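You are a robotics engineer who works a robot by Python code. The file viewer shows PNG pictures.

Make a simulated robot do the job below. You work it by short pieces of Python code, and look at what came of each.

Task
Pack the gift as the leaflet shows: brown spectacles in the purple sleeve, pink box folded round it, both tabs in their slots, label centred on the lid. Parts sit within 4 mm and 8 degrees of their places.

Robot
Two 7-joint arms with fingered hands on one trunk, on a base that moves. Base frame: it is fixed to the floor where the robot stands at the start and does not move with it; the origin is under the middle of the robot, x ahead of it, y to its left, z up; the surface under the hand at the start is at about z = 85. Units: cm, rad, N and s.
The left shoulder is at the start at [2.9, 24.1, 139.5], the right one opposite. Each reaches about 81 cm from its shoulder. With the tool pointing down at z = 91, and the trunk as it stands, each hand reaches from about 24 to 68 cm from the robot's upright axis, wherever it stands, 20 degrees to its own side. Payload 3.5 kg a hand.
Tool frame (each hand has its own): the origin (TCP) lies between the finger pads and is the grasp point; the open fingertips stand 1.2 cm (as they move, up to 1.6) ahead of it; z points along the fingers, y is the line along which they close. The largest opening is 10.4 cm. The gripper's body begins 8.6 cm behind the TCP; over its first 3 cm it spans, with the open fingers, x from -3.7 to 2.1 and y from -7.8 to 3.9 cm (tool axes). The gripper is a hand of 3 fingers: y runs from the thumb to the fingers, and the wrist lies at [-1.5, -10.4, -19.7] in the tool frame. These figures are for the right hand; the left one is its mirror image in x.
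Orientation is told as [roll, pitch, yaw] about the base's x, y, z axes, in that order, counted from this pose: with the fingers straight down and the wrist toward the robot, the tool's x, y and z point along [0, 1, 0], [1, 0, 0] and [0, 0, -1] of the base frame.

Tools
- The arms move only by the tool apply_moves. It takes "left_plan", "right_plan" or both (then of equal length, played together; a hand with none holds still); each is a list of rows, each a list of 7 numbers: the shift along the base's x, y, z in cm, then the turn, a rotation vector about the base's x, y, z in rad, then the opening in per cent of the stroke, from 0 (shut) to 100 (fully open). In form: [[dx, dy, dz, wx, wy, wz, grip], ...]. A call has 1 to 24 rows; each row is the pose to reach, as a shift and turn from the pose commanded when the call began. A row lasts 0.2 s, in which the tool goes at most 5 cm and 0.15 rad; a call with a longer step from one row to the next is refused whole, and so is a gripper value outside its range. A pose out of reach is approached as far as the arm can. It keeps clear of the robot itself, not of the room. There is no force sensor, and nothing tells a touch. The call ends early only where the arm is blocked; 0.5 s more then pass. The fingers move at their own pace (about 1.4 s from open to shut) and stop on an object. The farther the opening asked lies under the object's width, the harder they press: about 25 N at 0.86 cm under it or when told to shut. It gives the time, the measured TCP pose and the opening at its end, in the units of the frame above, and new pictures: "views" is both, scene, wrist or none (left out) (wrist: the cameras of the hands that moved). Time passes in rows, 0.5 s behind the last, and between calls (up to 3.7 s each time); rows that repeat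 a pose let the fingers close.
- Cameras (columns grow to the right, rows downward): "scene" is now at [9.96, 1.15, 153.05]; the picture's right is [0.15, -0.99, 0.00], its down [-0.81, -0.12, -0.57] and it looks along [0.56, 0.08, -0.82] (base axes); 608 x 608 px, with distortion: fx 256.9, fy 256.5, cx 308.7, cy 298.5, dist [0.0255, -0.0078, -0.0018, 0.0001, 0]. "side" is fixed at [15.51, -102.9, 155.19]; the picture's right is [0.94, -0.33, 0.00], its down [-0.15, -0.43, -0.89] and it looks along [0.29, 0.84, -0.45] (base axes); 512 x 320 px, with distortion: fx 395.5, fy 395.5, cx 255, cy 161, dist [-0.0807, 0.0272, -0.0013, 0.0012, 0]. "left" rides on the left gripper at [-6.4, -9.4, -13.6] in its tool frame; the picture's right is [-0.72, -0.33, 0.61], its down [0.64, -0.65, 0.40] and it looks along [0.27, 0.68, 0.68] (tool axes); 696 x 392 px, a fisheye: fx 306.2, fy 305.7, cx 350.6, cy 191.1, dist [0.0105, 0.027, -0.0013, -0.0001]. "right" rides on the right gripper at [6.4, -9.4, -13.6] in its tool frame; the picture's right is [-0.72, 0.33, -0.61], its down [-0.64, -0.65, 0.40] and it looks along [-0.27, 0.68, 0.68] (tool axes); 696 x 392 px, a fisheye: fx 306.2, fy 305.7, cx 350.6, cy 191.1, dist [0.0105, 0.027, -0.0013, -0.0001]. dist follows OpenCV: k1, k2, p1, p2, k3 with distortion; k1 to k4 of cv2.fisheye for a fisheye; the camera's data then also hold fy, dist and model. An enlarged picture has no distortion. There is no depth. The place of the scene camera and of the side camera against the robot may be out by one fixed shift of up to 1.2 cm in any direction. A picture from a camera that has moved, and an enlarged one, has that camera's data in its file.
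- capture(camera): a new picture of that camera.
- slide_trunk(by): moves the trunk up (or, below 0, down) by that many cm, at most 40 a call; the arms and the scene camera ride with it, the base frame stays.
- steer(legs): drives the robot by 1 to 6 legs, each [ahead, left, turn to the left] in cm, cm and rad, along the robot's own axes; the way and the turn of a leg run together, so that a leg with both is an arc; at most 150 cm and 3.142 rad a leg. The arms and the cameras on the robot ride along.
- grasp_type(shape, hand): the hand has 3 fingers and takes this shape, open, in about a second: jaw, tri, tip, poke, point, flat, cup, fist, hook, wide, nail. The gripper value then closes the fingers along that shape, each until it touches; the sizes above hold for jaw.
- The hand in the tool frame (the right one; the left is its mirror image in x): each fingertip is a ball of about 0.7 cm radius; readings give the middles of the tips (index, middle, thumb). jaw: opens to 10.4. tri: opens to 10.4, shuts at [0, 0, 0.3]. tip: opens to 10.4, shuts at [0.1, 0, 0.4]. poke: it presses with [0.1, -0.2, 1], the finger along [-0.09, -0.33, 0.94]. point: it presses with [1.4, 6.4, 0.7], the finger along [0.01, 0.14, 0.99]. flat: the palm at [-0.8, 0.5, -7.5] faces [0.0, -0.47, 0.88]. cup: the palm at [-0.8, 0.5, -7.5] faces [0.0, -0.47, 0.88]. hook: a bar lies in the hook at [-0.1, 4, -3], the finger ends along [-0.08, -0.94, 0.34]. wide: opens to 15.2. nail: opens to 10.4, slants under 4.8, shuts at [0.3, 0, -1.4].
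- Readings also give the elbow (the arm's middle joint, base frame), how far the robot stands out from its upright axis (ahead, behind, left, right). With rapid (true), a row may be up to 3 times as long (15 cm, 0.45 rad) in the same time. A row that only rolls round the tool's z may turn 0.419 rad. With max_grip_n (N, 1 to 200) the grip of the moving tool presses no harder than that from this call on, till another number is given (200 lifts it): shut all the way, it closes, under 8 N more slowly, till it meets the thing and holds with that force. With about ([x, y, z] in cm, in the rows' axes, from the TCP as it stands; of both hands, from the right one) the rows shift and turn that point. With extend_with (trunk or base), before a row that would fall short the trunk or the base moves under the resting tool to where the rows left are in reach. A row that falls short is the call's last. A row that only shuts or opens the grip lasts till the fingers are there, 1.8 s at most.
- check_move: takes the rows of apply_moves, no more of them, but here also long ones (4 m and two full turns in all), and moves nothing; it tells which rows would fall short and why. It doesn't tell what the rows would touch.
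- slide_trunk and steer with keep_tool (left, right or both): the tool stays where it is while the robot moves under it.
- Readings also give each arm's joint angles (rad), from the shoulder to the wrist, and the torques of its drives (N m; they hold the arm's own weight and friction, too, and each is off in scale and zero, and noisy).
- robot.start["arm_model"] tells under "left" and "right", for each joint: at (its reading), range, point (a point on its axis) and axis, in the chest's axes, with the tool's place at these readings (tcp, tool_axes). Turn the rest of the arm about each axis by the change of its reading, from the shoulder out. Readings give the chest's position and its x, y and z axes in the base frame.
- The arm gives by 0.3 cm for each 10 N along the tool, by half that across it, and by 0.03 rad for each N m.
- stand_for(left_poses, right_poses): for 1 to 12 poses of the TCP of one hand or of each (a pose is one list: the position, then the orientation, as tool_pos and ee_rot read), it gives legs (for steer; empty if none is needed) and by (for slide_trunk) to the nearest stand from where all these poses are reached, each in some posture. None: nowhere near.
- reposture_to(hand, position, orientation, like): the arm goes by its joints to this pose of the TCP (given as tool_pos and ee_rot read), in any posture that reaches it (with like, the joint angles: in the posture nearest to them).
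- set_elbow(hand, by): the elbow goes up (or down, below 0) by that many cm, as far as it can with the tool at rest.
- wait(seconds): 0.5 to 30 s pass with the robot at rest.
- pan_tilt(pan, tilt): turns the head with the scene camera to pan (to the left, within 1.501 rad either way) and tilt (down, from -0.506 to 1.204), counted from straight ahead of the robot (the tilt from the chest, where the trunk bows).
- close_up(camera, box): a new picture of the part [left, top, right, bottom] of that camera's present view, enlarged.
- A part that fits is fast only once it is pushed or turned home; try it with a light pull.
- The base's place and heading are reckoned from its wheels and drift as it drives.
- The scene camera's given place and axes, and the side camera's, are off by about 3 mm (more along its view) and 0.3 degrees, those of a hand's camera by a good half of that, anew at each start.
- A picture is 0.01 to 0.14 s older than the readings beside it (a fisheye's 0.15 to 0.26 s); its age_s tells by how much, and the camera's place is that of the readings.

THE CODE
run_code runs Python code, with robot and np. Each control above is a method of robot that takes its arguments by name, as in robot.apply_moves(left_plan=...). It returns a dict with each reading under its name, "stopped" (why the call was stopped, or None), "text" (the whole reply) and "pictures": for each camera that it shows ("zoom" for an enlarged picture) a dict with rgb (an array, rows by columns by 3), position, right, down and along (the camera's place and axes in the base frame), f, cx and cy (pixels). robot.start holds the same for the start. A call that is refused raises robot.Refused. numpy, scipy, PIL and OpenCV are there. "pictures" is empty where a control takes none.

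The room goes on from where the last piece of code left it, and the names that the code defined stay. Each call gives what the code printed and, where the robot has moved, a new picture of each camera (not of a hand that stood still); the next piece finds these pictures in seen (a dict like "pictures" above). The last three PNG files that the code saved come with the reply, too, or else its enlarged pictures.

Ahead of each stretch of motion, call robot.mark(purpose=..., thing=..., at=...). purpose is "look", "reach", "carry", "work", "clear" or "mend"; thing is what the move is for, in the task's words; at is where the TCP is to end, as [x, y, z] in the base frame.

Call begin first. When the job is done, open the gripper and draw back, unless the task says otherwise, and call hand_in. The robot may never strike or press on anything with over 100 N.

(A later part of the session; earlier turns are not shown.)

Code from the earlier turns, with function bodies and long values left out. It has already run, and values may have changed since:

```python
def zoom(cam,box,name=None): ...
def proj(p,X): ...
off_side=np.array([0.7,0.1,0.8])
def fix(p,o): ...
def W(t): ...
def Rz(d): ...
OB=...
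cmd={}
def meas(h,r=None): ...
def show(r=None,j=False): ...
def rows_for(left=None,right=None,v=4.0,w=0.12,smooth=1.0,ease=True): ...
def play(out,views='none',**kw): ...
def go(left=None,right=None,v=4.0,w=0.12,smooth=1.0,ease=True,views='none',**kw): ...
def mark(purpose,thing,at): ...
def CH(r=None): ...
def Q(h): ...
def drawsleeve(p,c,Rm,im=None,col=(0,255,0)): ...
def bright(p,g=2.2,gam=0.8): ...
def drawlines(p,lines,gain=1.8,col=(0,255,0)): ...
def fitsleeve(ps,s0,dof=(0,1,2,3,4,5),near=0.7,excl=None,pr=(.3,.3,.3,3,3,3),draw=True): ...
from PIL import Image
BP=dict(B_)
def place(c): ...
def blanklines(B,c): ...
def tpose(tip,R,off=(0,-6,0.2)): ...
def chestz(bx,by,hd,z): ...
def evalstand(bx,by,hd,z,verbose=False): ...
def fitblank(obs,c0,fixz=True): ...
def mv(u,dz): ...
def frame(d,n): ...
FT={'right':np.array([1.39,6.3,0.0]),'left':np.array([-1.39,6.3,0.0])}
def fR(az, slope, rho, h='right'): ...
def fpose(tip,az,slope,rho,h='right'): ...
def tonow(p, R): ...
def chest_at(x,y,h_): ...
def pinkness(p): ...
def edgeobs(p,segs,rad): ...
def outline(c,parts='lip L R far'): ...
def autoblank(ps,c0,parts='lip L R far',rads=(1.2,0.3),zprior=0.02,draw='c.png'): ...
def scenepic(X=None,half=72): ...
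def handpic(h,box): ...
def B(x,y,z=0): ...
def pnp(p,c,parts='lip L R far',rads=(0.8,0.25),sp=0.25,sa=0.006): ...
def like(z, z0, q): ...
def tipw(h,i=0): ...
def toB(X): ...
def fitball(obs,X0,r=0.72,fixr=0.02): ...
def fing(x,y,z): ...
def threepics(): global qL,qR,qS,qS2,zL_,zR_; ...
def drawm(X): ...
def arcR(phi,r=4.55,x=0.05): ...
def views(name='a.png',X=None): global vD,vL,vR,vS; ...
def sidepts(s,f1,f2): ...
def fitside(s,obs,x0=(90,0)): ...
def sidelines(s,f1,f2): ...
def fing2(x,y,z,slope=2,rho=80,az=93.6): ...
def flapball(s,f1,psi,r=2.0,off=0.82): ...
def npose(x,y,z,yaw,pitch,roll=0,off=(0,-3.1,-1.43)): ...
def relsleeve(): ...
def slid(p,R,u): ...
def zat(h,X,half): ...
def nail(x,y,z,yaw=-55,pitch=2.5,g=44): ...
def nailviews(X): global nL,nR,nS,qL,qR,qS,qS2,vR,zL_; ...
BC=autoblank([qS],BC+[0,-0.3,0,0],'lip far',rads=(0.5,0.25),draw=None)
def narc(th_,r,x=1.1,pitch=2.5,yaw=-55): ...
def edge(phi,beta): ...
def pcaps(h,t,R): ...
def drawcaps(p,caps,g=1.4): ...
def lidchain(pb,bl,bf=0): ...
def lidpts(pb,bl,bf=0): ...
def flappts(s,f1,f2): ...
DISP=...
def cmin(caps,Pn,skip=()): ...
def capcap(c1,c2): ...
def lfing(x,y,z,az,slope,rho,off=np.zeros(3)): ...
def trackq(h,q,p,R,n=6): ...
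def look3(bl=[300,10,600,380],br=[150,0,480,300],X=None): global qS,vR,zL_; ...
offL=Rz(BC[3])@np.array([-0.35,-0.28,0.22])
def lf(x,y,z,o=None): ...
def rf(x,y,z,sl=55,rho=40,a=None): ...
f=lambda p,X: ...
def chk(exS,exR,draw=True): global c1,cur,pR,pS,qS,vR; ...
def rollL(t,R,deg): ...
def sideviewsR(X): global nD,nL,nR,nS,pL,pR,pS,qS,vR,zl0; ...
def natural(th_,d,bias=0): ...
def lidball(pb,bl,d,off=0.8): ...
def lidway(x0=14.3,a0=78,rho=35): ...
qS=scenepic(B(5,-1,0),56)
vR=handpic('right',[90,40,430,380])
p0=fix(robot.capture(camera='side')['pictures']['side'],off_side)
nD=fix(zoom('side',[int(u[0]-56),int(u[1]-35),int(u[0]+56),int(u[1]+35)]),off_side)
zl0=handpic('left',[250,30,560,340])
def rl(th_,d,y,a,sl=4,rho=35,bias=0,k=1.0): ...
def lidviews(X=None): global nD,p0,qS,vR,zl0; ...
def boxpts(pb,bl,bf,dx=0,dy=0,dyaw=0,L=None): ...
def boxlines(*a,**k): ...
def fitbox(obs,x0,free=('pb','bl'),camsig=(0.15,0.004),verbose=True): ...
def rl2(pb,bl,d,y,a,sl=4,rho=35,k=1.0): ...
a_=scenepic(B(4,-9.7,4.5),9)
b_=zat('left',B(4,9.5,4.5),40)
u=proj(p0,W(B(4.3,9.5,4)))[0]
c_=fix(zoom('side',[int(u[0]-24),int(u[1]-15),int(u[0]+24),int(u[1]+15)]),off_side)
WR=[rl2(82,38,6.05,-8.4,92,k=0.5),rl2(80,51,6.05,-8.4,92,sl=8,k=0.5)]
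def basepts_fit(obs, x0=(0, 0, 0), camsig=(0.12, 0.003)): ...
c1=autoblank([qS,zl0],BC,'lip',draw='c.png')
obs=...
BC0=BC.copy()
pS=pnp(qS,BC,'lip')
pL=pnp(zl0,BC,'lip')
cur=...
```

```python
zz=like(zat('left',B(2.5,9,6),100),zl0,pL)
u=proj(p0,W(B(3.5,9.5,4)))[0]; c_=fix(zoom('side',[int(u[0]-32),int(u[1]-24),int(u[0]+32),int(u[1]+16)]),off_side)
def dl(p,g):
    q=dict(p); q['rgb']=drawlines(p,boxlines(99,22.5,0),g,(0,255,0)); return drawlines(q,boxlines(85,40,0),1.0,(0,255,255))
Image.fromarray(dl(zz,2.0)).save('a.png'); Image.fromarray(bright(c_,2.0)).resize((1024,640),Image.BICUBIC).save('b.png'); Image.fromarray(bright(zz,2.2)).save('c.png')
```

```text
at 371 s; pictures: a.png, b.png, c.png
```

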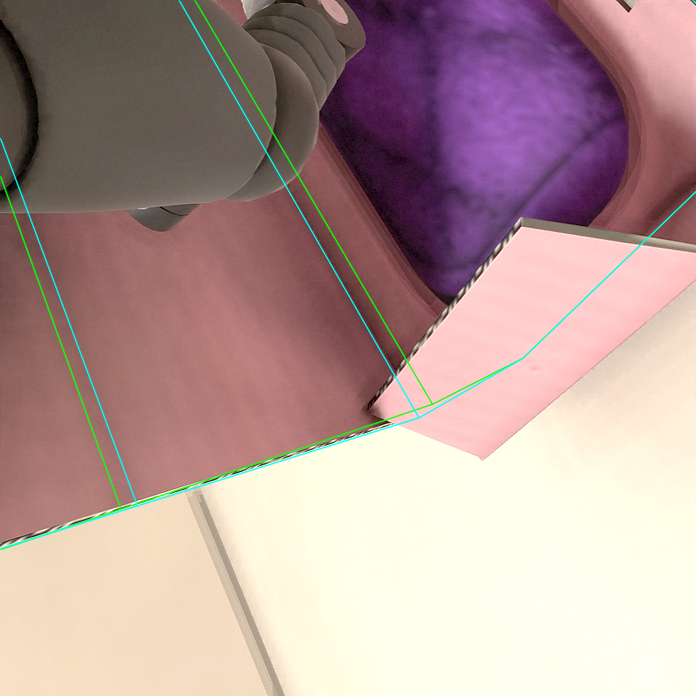

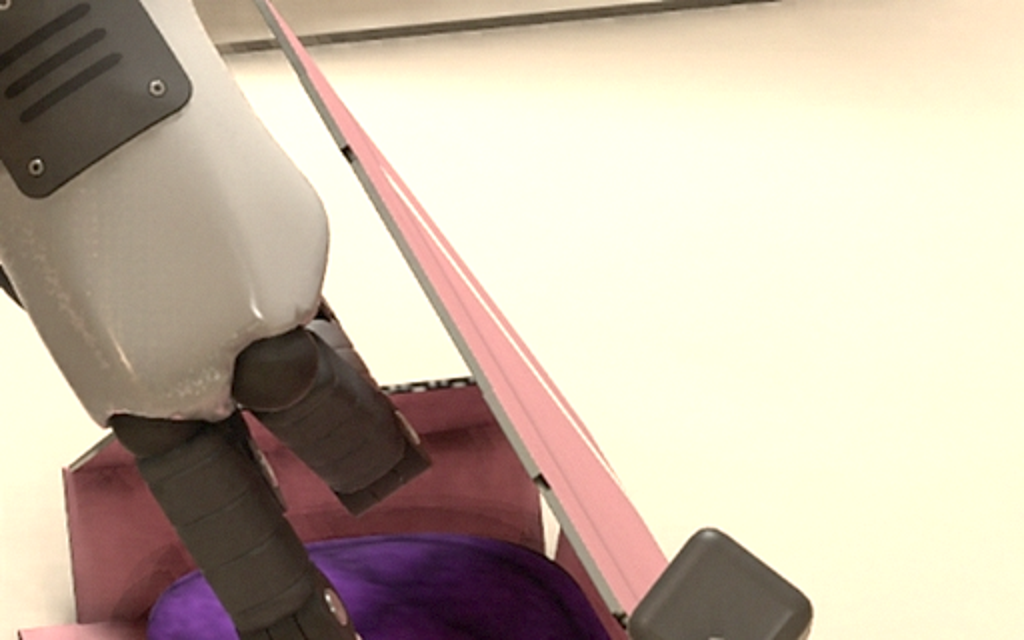

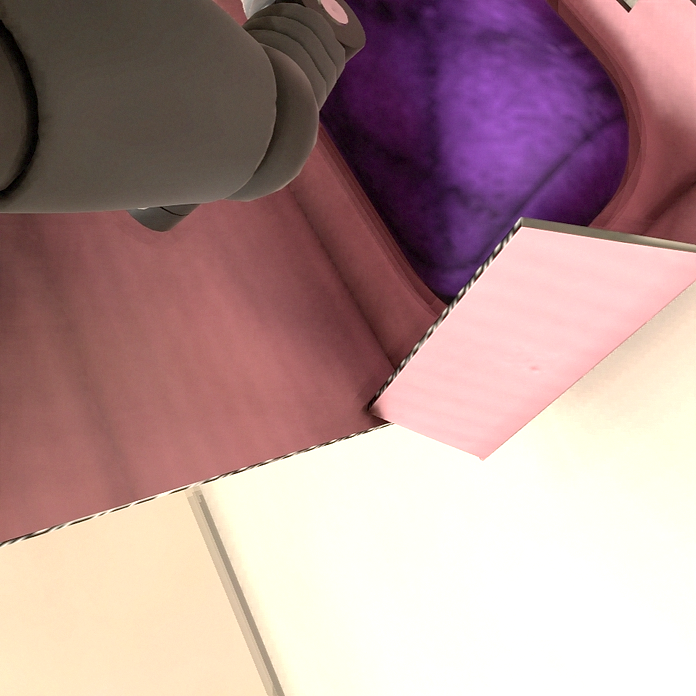

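```python
cp,ca=CH(); pc,Rc=cmd['left']; tl=pc+Rc@FT['left']; tm=tipw('left')+Rz(BC[3])@[0.35,0.15,-0.3]; print(toB(tl),toB(tm))
FL2=flappts(1,58,78); res=[]
for a_ in(-30,-20,-10,0,10):
  for sl in(32,37,42,47):
    for rho in(-15,-5,5,15):
        p,R=fpose(tm,a_,sl,rho,'left'); c=pcaps('left',p,R); mx=120
        for th_ in range(124,170,2):
            if cmin(c,lidpts(85,th_-85))[0]<0.2: break
            mx=th_
        d_=cmin(c,DISP); f_=cmin(c,FL2); tb=min(min(a[2],b[2])-r_-85 for n,a,b,r_ in c if n!='index')
        if d_[0]>=0.4 and f_[0]>=0.2: res.append((mx,a_,sl,rho,float(d_[0]),d_[1],float(f_[0]),f_[1],round(tb,1)))
res.sort(reverse=True)
for x in res[:12]:
    p,R=fpose(tl,*x[1:4],'left'); q,e,mg,pts,tn=trackq('left',Q('left'),p,R); print(x,'%.2f %.2f turn %.0f'%(e,mg,tn),cmin([('f',pts[3],pts[5],6.5)],OB['cone'])[0])
```

```text
[-1.47 -0.2   2.9 ] [-1.48 -0.12  3.18]
(142, 10, 37, 5, 0.6, 'th3', 3.5, 'th2', np.float64(4.0)) 0.00 0.71 turn 19 11.5
(142, 0, 37, 5, 0.7, 'palm', 2.7, 'th2', np.float64(4.0)) 0.00 0.78 turn 19 10.0
(142, -10, 37, -5, 0.7, 'palm', 1.5, 'th2', np.float64(3.6)) 0.00 0.88 turn 22 8.0
(142, -20, 37, -15, 0.9, 'palm', 0.2, 'th3', np.float64(3.2)) 0.00 0.76 turn 27 5.7
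(140, 10, 42, 5, 1.3, 'th3', 3.5, 'th2', np.float64(4.3)) 0.00 0.73 turn 14 11.1
(140, 10, 37, 15, 0.9, 'palm', 3.7, 'th2', np.float64(4.4)) 0.00 0.73 turn 19 11.3
(140, 0, 42, 5, 1.6, 'palm', 2.8, 'th2', np.float64(4.3)) 0.00 0.81 turn 15 9.7
(140, 0, 42, -5, 0.9, 'th3', 2.5, 'th2', np.float64(3.9)) 0.00 0.78 turn 16 9.9
(140, -10, 42, -5, 1.6, 'palm', 1.8, 'th2', np.float64(3.9)) 0.00 0.89 turn 18 7.9
(140, -10, 42, -15, 0.9, 'th3', 1.5, 'th2', np.float64(3.5)) 0.00 0.88 turn 20 8.1
(140, -20, 37, -5, 1.1, 'palm', 0.9, 'th3', np.float64(3.6)) 0.00 0.49 turn 28 6.2
(138, 10, 47, -5, 0.6, 'th3', 3.5, 'th2', np.float64(4.1)) 0.00 0.73 turn 17 11.1
at 371 s; pictures: none, as the robot has not moved
```

```python
ex=Rz(BC[3])@[1,0,0]; ey=Rz(BC[3])@[0,1,0]; ez_=np.array([0,0,1.])
pr,Rr=cmd['right']; tr=pr+Rr@FT['right']; real0=np.array([2.28,-8.3,8.35]); print(toB(tr),toB(tipw('right')))
def rq(x,y,z,sl,rho=35,a=92): return fpose(tr+Rz(BC[3])@(np.array([x,y,z])-real0),a,sl,rho)+(100,)
def rreal(x,y,z,sl,rho=35,a=92): return fpose(B(x,y,z),a,sl,rho)
for (x,z,th_,sl,rho,y) in[(1.39,7.29,141,18,35,-8.2),(0.6,5.9,158,32,40,-7.5),(0.1,4.05,180,45,40,-7)]:
    c=pcaps('right',*rreal(x,y,z,sl,rho)); print(th_,cmin(c,lidpts(83,th_-83),skip=('index',)),cmin(c,flappts(-1,50,100)),cmin(c,DISP),capcap(c,pcaps('left',*fpose(tm,0,40,5,'left'))))
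wl=fpose(tl-0.18*ex,0,40,5,'left')+(100,)
mark('work','lid of the pink box',rq(1.39,-8.2,7.29,18)[0])
r=go(left=[fpose(tl-0.13*ex,3,44,6,'left')+(100,),wl],right=[rq(2.0,-8.3,8.05,12),rq(1.39,-8.2,7.29,18)],v=0.5,w=0.06,smooth=0.3)
lidviews(B(0,-1,4)); show(j=True)
```

```text
[ 2.3  -8.38  8.34] [ 2.16 -8.33  8.76]
141 (np.float64(0.5), 'th2') (np.float64(3.0), 'index') (np.float64(8.6), 'mid2') (np.float64(7.7), 'index', 'index')
158 (np.float64(0.7), 'mid1') (np.float64(2.0), 'index') (np.float64(6.9), 'mid2') (np.float64(6.3), 'index', 'index')
180 (np.float64(2.6), 'mid1') (np.float64(1.0), 'index') (np.float64(5.2), 'mid2') (np.float64(5.3), 'index', 'index')
t 373.5 stopped None base [ 10.6  -22.55] 7.9 chest z 126.84
  left [63.24 -8.63 90.25] [-87.09  -8.37  51.28] w 9.6 err [-0.16 -0.    0.34] 0.011 elb [ 32.41  20.55 112.37]
  right [ 60.02 -22.92  95.07] [ -0.97 -35.24  73.11] w 9.61 err [0.09 0.05 0.08] 0.008 elb [ 32.32 -60.43 103.83]
t 373.5 stopped None base [ 10.6  -22.55] 7.9 chest z 126.84
  left [63.24 -8.63 90.25] [-87.09  -8.37  51.28] w 9.6 err [-0.16 -0.    0.34] 0.011 elb [ 32.41  20.55 112.37]
     q [ 1.07  0.63 -1.53  1.74  0.42 -0.53 -0.47] tq [ 9.01  2.01  4.11  1.21 -0.11 -0.47 -0.04] tips [[-1.28, 6.23, 0.08], [1.07, -0.63, -5.8], [-1.65, 3.2, -2.64]]
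  right [ 60.02 -22.92  95.07] [ -0.97 -35.24  73.11] w 9.61 err [0.09 0.05 0.08] 0.008 elb [ 32.32 -60.43 103.83]
     q [ 0.45  0.65 -0.65  1.78  1.15 -0.74  1.46] tq [ 7.63  3.21  2.63  3.73  0.37  0.02 -0.13] tips [[1.32, 6.15, -0.02], [-1.04, -0.73, -5.68], [1.76, 3.06, -2.68]]
at 374 s; pictures: scene, right, left, side, a.png, b.png, c.png
```

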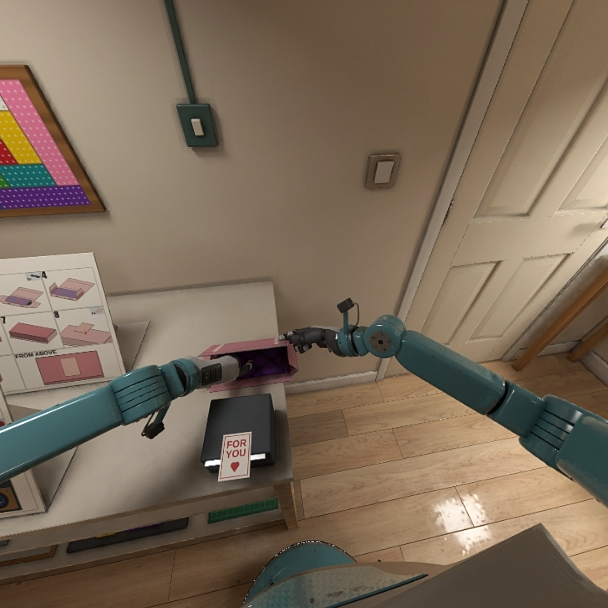

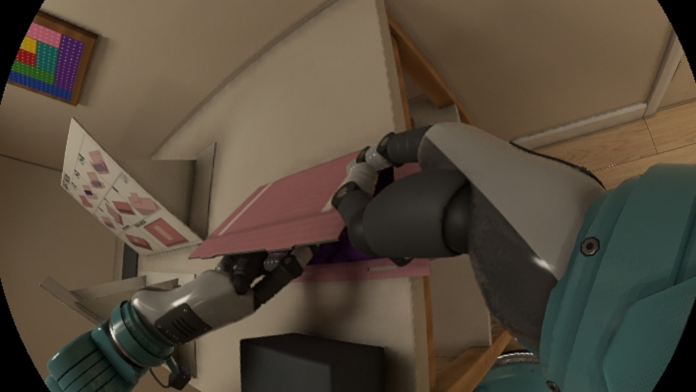

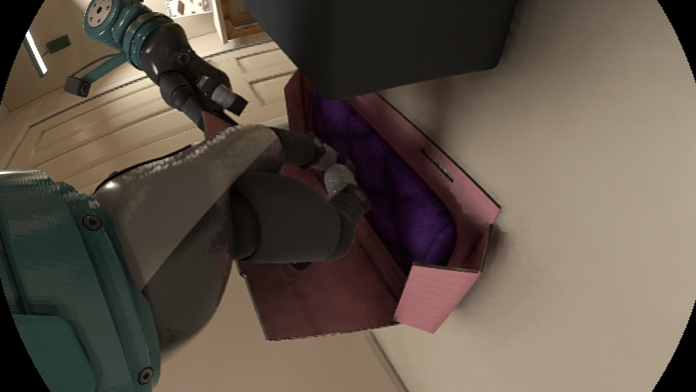

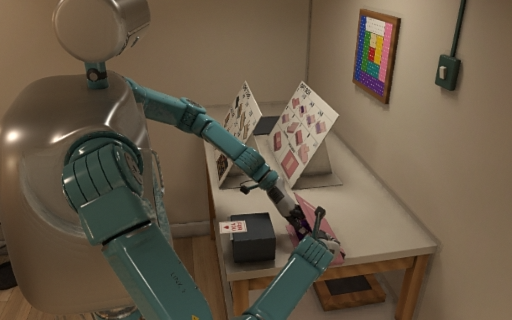

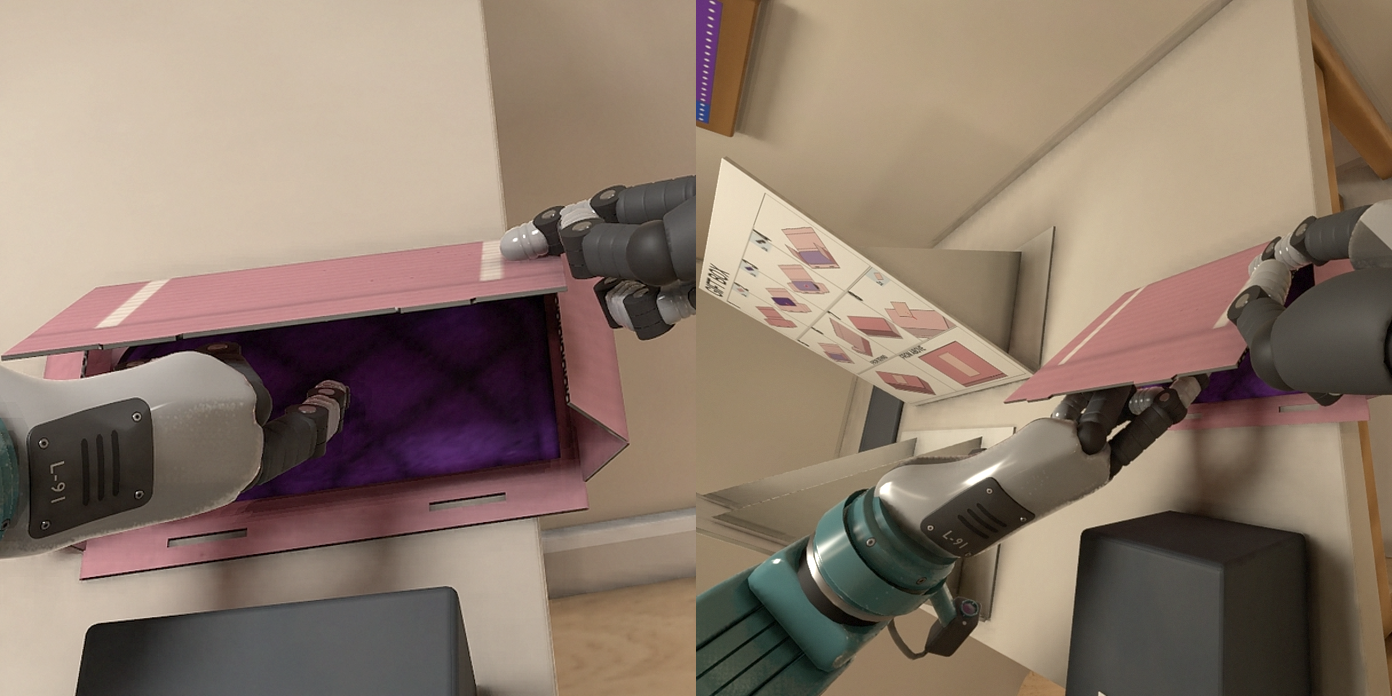

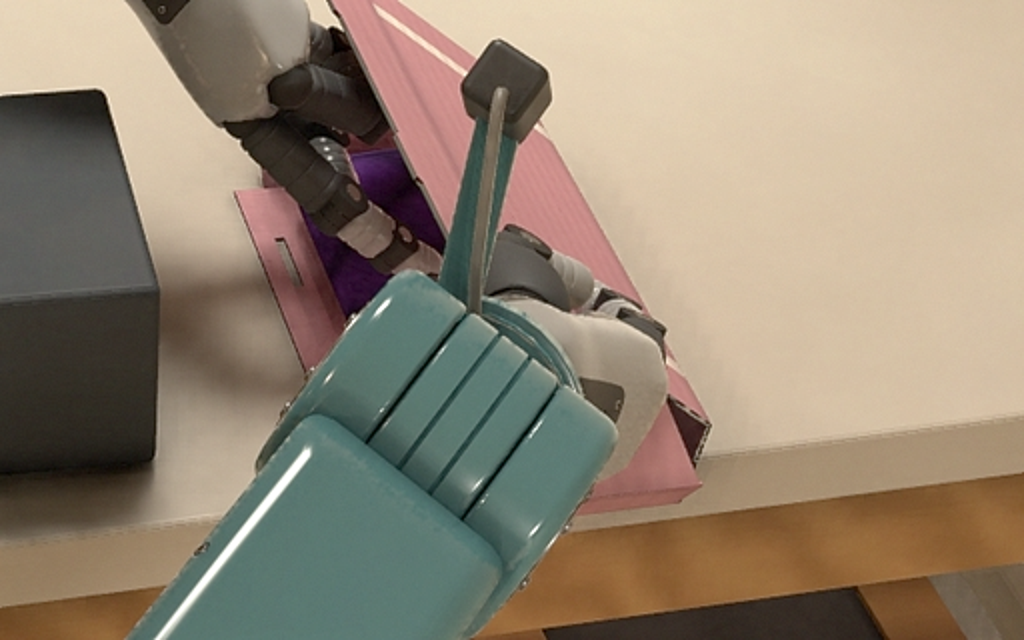

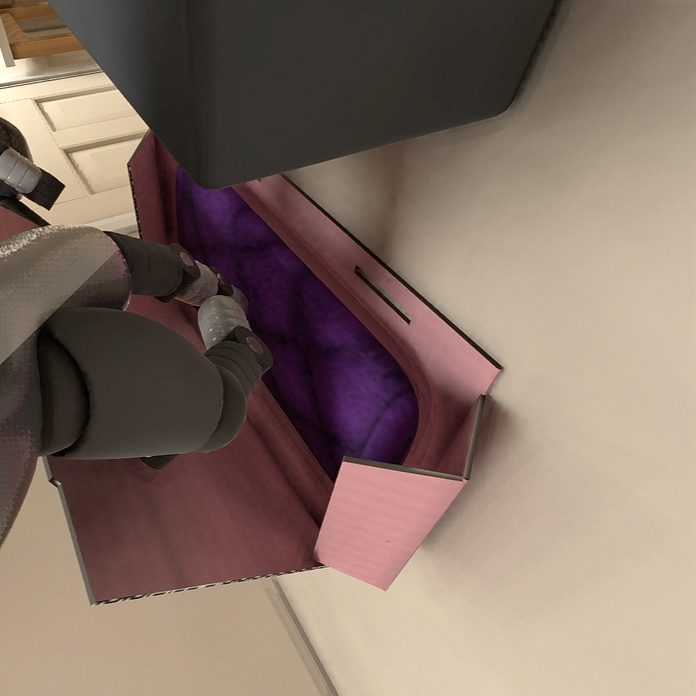

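```python
c1=autoblank([qS,zl0],BC,'lip',draw=None); BC[:]=[c1[0],c1[1],84.96,c1[3]]
pS=pnp(qS,BC,'lip'); pL=pnp(zl0,BC,'lip')
obs=[(qS,{'eR':(565,290),'eL':(3,359),'lL':(99,287),'lipL':(80,578),'lipR':(587,509)},608/696),(nD,{'lR':(709,424),'lipL':(234,192)},0.5),(vR,{'eL':(308,402),'eR':(539,367),'lL':(436,288),'lipR':(671,420)},1),(zl0,{'lipL':(501,369),'eL':(93,603)},1)]
v,L,ps=fitbox(obs,dict(pb=80,bl=60),free=('pb','bl','dx','dy','dyaw'))
v,L,ps=fitbox(obs,dict(pb=80,bl=60),free=('pb','bl','dx','dy','dyaw','hb','ll'))
cur=fitsleeve([pS,pL],cur,dof=(0,1,5),near=0.5,excl=[[(0,230,320,450),(300,230,608,290)],[(0,240,280,470),(320,450,470,630),(100,100,300,195)]]); relsleeve()
print(fitside(1,[(pL,{'2f':(344,459),'1f':(466,479),'1b':(386,589),'2b':(314,559)},1)],(65,55)),fitside(-1,[(pS,{'2f':(569,403),'1f':(627,443)},608/696)],(60,65)))
```

```text
blank [ 64.3  -14.54  85.09  -0.89] n [37, 18] med res 0.17 mm
pnp n 37 shift [ 0.08  0.03 -0.2 ] rot deg [-0.06  0.03  0.03] med 0.16 mm
pnp n 18 shift [-0.03  0.03 -0.05] rot deg [ 0.17  0.03 -0.13] med 0.06 mm
{'pb': 77.23, 'bl': 60.88, 'dx': 0.01, 'dy': 0.08, 'dyaw': -0.4} res cm [ 0.07  0.04 -0.1  -0.01 -0.06  0.01  0.09 -0.04  0.01  0.01 -0.05  0.02  0.05 -0.02  0.16 -0.26  0.11  0.03 -0.44  0.19  0.18  0.07 -0.01 -0.03
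  0.04  0.04]
{'pb': 70.08, 'bl': 67.59, 'dx': 0.1, 'dy': 0.15, 'dyaw': -0.25, 'hb': 3.01, 'll': 10.36} res cm [ 0.06  0.03 -0.17  0.01  0.05  0.02  0.07 -0.04 -0.02 -0.02  0.09  0.11 -0.09 -0.11 -0.   -0.1   0.05  0.06 -0.14  0.06  0.1  -0.02  0.01 -0.01
  0.01  0.04]
sleeve centre [ 64.45 -14.67  86.15] mouth [ 64.17 -23.62  86.18] yaw -91.8 elev 0.2 roll 2.0 res 0.56 mm [62, 76]
sleeve rel [ 0.15 -0.13  1.19] yaw -0.9
wall 55.8 flap 80.0 res px 1.9
wall 53.3 flap 81.5 res px 0.4
[55.85 80.01] [53.32 81.48]
at 374 s; pictures: a.png
```

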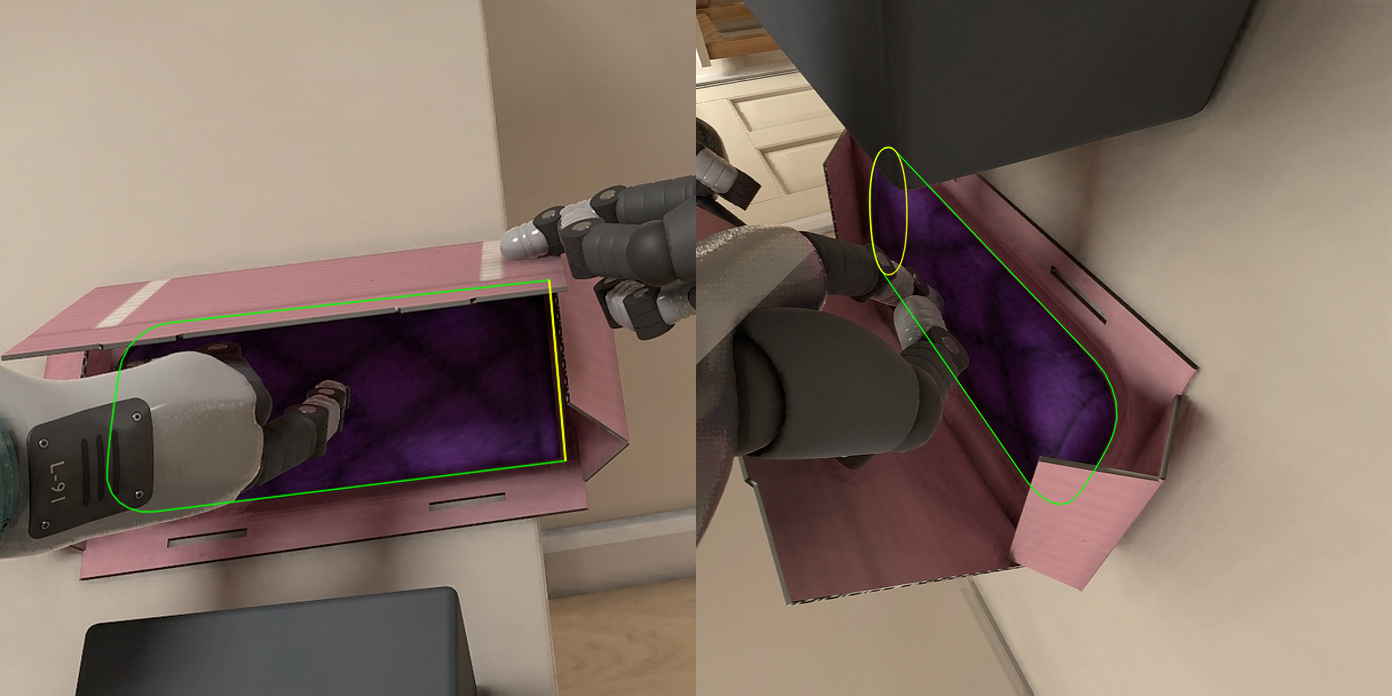

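```python
ex=Rz(BC[3])@[1,0,0]; ey=Rz(BC[3])@[0,1,0]
pr,Rr=cmd['right']; tr=pr+Rr@FT['right']; pc,Rc=cmd['left']; tl=pc+Rc@FT['left']; print(toB(tr),toB(tl))
def rrel(dx,dy,dz,sl,rho=40,a=92): return fpose(tr+Rz(BC[3])@np.array([dx,dy,dz],float),a,sl,rho)+(100,)
def lrel(dx,dy,dz,o): return fpose(tl+Rz(BC[3])@np.array([dx,dy,dz],float),*o,'left')+(100,)
WL=[lrel(-0.1,0,0.6,(0,40,5)),lrel(-3.8,0.3,3.8,(0,40,5)),lrel(-7.4,1.0,6.9,(2,46,4))]
o=rows_for(WL,None,v=1.6,smooth=0.3)
print([(float(cmin(pcaps('left',a[0]-offL,a[1]),lidpts(75,63))[0]),float(cmin(pcaps('left',a[0]-offL,a[1]),DISP)[0])) for a in o['left']])
mark('clear','purple sleeve',WL[-1][0]); r=play(o); show()
lidviews(B(0,-1,4))
```

```text
[ 1.83 -8.2   7.28] [-1.45 -0.21  2.9 ]
[(0.9, 1.2), (0.7, 1.5), (0.8, 1.5), (0.8, 1.5), (1.6, 1.6), (2.7, 1.8), (3.8, 2.0), (4.1, 1.9), (4.3, 1.9)]
t 375.7 stopped None base [ 10.6  -22.55] 7.9 chest z 126.81
  left [55.87 -7.27 96.83] [-85.48  -8.54  45.09] w 0.0 err [-0.07  0.19  0.16] 0.004 elb [ 29.84  24.66 116.17]
  right [ 60.06 -22.87  95.05] [ -0.8  -35.35  73.22] w 9.61 err [0.12 0.1  0.06] 0.007 elb [ 32.27 -60.17 103.88]
at 376 s; pictures: scene, left, side, a.png, b.png, c.png
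```

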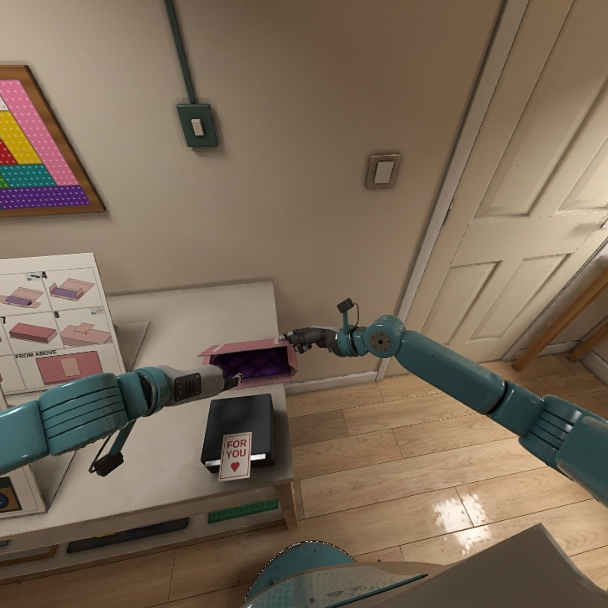

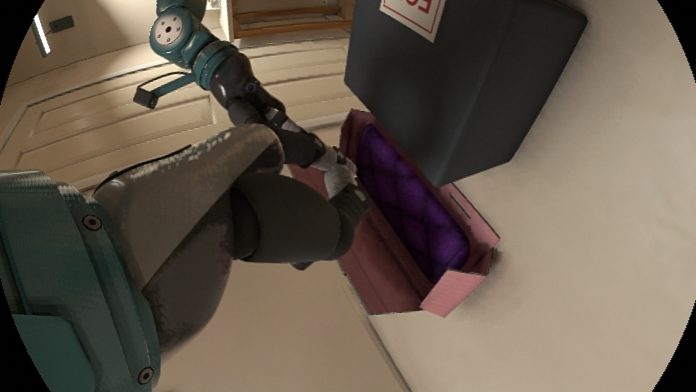

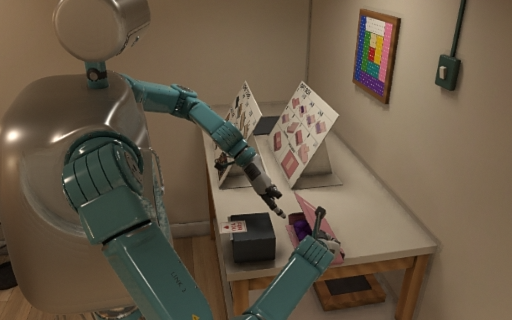

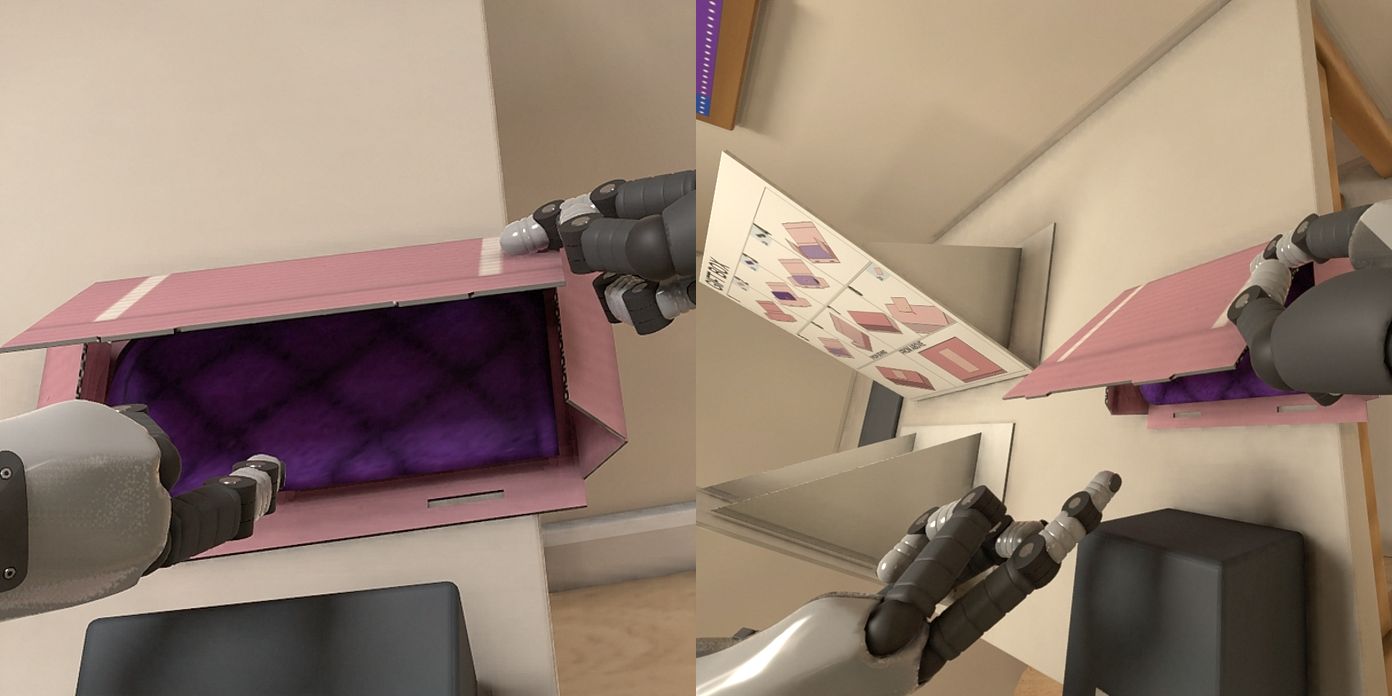

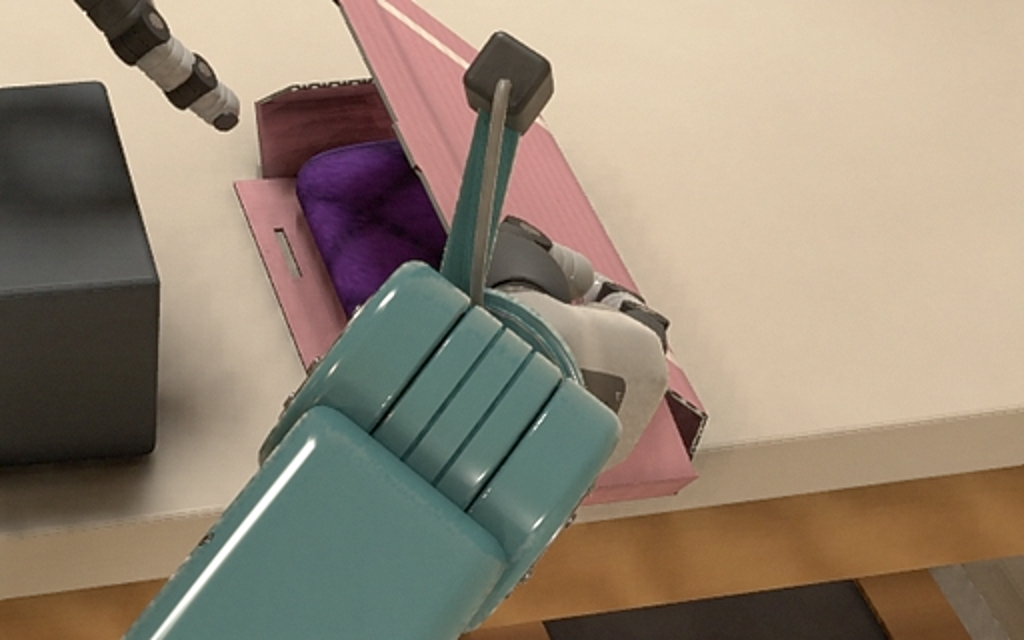

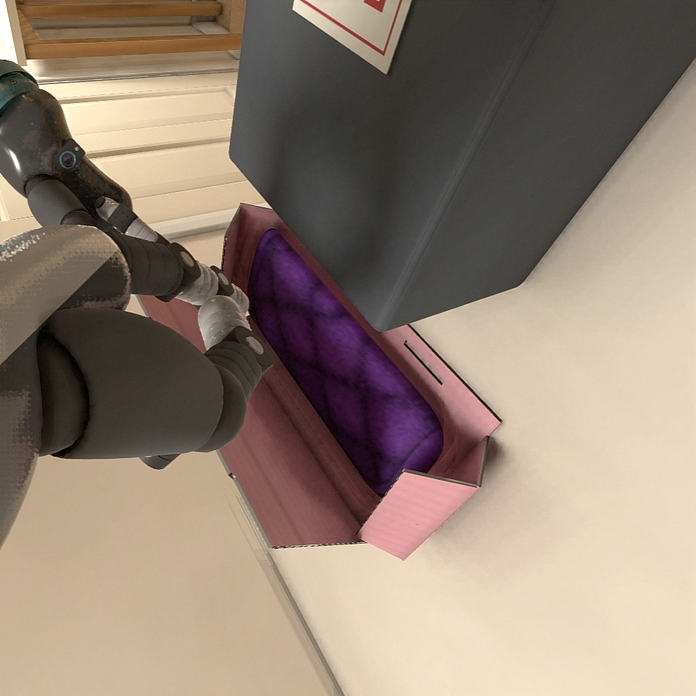

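```python
z1=scenepic(B(-2.5,-6,1),22); z2=zat('left',B(-1.5,6.5,1),55)
u=proj(p0,W(B(-2.5,5,1)))[0]; z3=fix(zoom('side',[int(u[0]-28),int(u[1]-17),int(u[0]+28),int(u[1]+18)]),off_side)
c1=autoblank([qS,zl0],BC,'lip',draw=None)
pS=pnp(qS,BC,'lip'); pL=pnp(zl0,BC,'lip'); pD=pnp(nD,BC,'lip',sp=0.4)
z1=like(z1,qS,pS); z2=like(z2,zl0,pL); z3=like(z3,nD,pD)
ideal=(B(0,-8.95,1.19),Rz(BC[3]-90))
def ds(p,g):
    q=dict(p); q['rgb']=drawlines(p,blanklines(BP,BC)[:3],g,(0,255,255)); return drawsleeve(q,*ideal)
for p,n in zip((z1,z2,z3),'abc'): Image.fromarray(ds(p,2.3)).save(n+'.png')
```

```text
blank [ 64.37 -14.49  84.85  -1.17] n [30, 15] med res 0.09 mm
pnp n 30 shift [ 0.01 -0.02  0.  ] rot deg [-0.19 -0.02  0.22] med 0.08 mm
pnp n 15 shift [-0.01 -0.07  0.01] rot deg [-0.07 -0.   -0.01] med 0.10 mm
pnp n 23 shift [0.07 0.02 0.05] rot deg [ 0.05 -0.08  0.  ] med 0.07 mm
at 376 s; pictures: a.png, b.png, c.png
```

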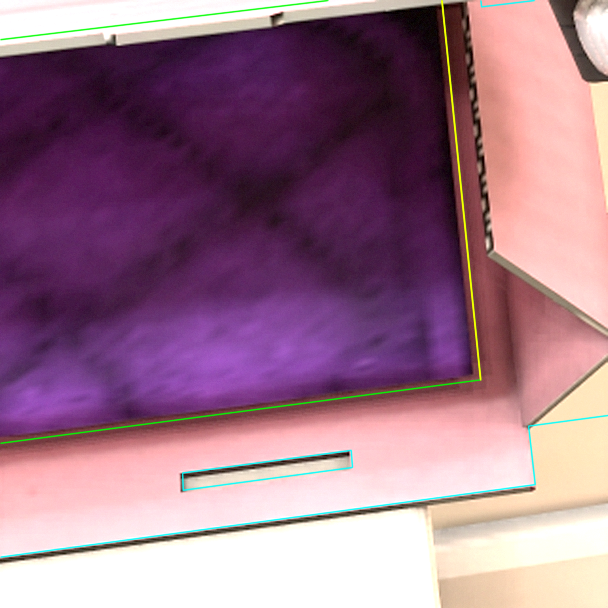

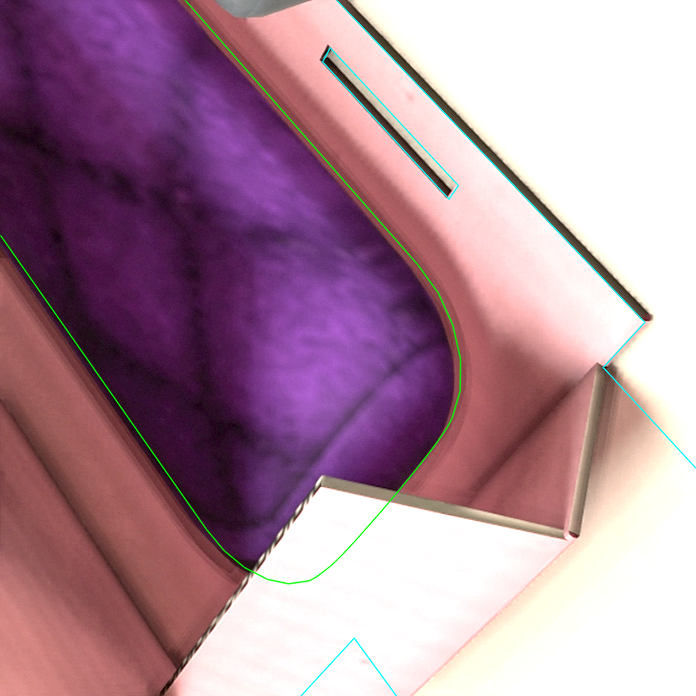

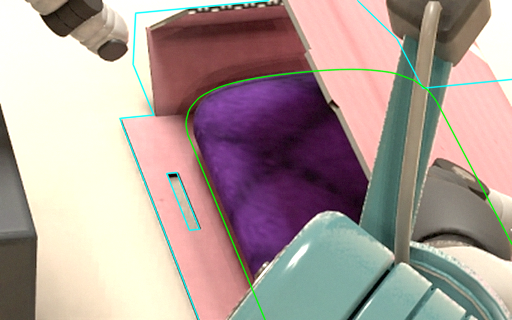

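```python
WR=[rrel(-0.75,0.3,-0.95,27,38),rrel(-1.4,0.9,-2.0,36,40),rrel(-1.75,1.6,-2.85,42,40)]
mark('work','lid of the pink box',WR[-1][0])
r=go(right=WR,v=0.45,w=0.06,smooth=0.4)
lidviews(B(-1,0,2)); show(j=True)
```

```text
t 378.3 stopped None base [ 10.6  -22.55] 7.9 chest z 126.81
  left [55.86 -7.3  96.81] [-85.48  -8.54  45.09] w 0.0 err [-0.07  0.16  0.14] 0.004 elb [ 29.84  24.66 116.17]
  right [ 58.3  -19.79  92.37] [-20.97 -34.32  43.2 ] w 0.0 err [-0.1   0.08  0.09] 0.004 elb [ 36.54 -55.73 104.05]
t 378.3 stopped None base [ 10.6  -22.55] 7.9 chest z 126.81
  left [55.86 -7.3  96.81] [-85.48  -8.54  45.09] w 0.0 err [-0.07  0.16  0.14] 0.004 elb [ 29.84  24.66 116.17]
     q [ 1.16  0.81 -1.51  2.15  0.54 -0.81 -0.36] tq [10.2   1.57  5.95  2.29 -0.29  0.54  0.05] tips [[-1.42, 6.32, 0.01], [1.07, -0.63, -5.8], [-1.65, 3.2, -2.64]]
  right [ 58.3  -19.79  92.37] [-20.97 -34.32  43.2 ] w 0.0 err [-0.1   0.08  0.09] 0.004 elb [ 36.54 -55.73 104.05]
     q [ 0.61  0.5  -0.82  1.87  0.66 -1.23  1.85] tq [ 8.67  0.21  2.8   4.12  0.27  0.3  -0.07] tips [[1.46, 6.31, -0.03], [-1.04, -0.73, -5.68], [1.69, 3.15, -2.64]]
at 379 s; pictures: scene, right, side, a.png, b.png, c.png
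```

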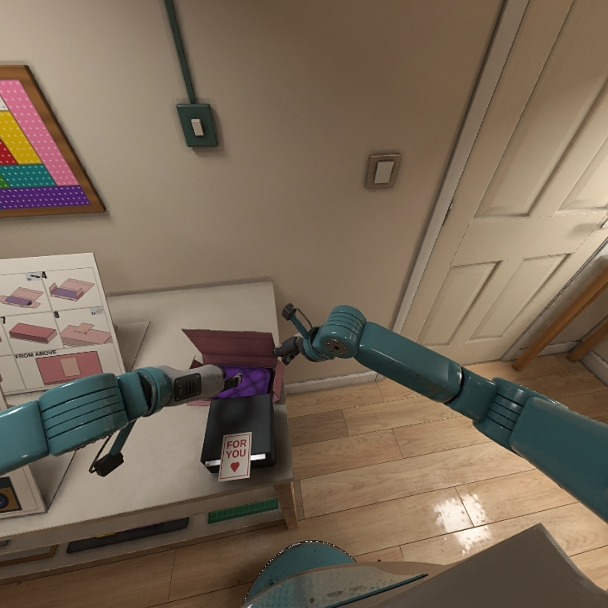

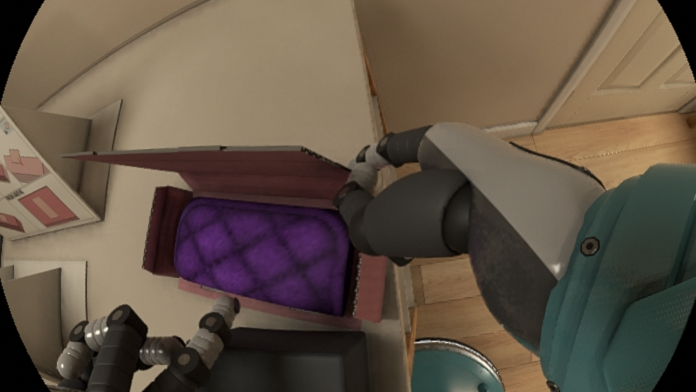

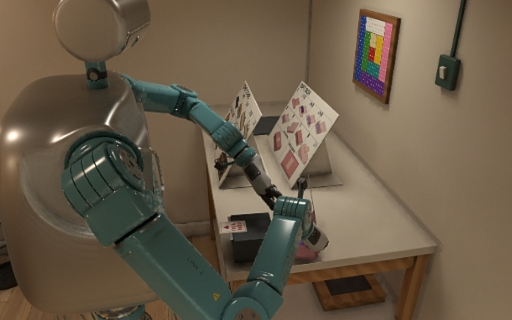

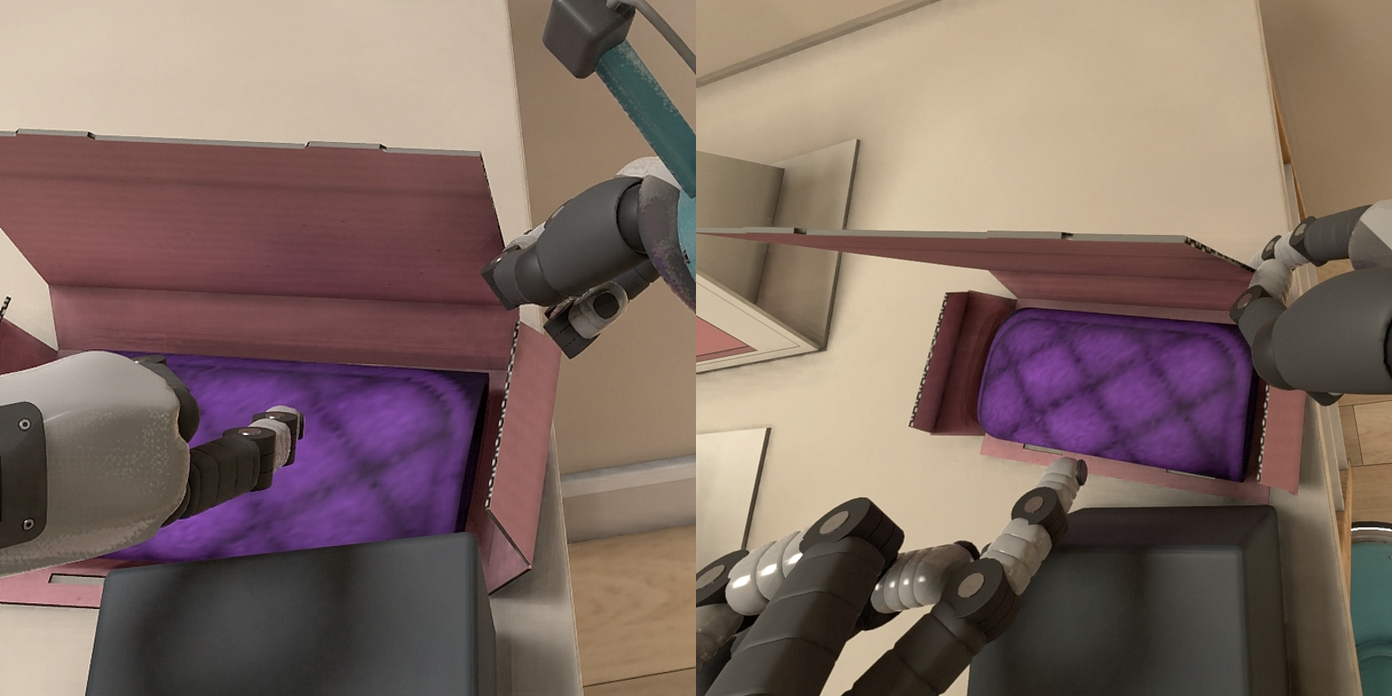

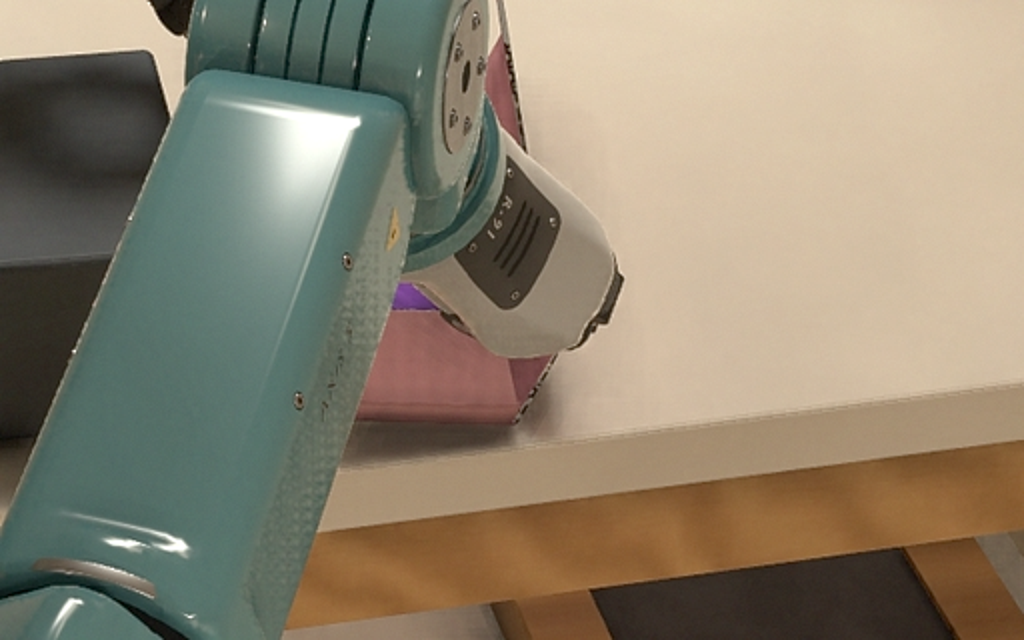

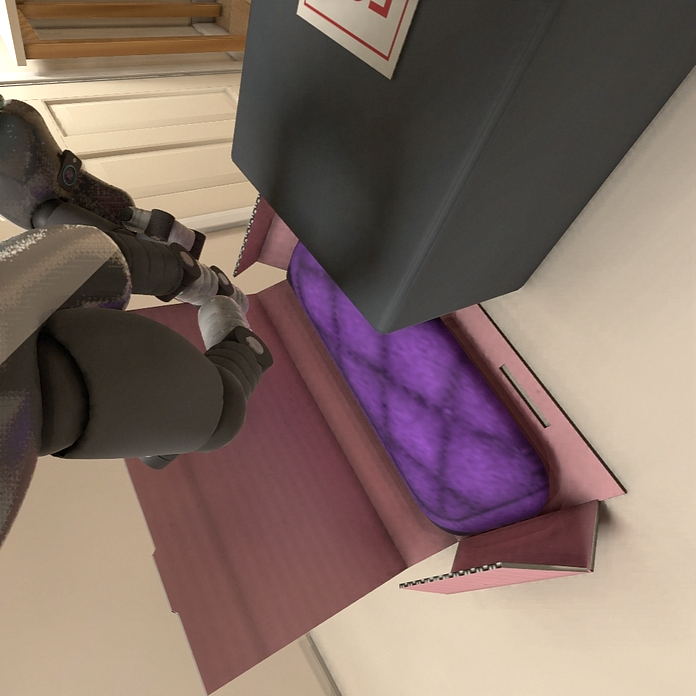

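```python
obs=[(qS,{'eR':(482,153),'lL':(49,285)},608/696),(vR,{'eR':(490,239),'lL':(293,270),'lipL':(285,453),'lipR':(572,498),'bL':(321,299)},1),(zl0,{'lipL':(626,491),'eL':(209,694),'lL':(408,568),'bR':(287,280)},1)]
v,L,ps=fitbox(obs,dict(pb=55,bl=35,dx=-3,dy=2,dyaw=-13),free=('pb','bl','dx','dy','dyaw'))
v,L,ps=fitbox(obs,v,free=('pb','bl','dx','dy','dyaw','hb','ll'))
BCold=BC.copy(); c_=B(v['dx'],v['dy'],0); BC[:]=[c_[0],c_[1],84.96,BC[3]+v['dyaw']]; print(BC)
pS,pR,pL=ps
for p,n in zip(ps,'abc'): Image.fromarray(drawlines(p,boxlines(v['pb'],v['bl'],0,L=L)+blanklines(BP,BC)[1:3],1.6)).save(n+'.png')
print(toB(tipw('right')),toB(tipw('left')))
```

```text
{'pb': 66.07, 'bl': 36.37, 'dx': -4.19, 'dy': 3.83, 'dyaw': -10.95} res cm [-0.02  0.05  0.01 -0.04  0.   -0.04 -0.1  -0.11  0.08  0.09 -0.02  0.02  0.03  0.01 -0.21 -0.2   0.03  0.25 -0.12  0.14  0.37 -0.22]
{'pb': 65.17, 'bl': 36.45, 'dx': -4.33, 'dy': 3.86, 'dyaw': -10.86, 'hb': 2.96, 'll': 9.6} res cm [-0.01  0.03  0.01 -0.01  0.05 -0.05  0.04  0.03  0.01  0.06 -0.02 -0.01 -0.08 -0.07 -0.23 -0.09  0.08  0.16  0.02  0.13  0.21 -0.23]
[ 60.03 -10.61  84.96 -11.75]
[ 6.06 -9.24  4.7 ] [-4.01 -3.75  9.91]
at 379 s; pictures: a.png, b.png, c.png
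```

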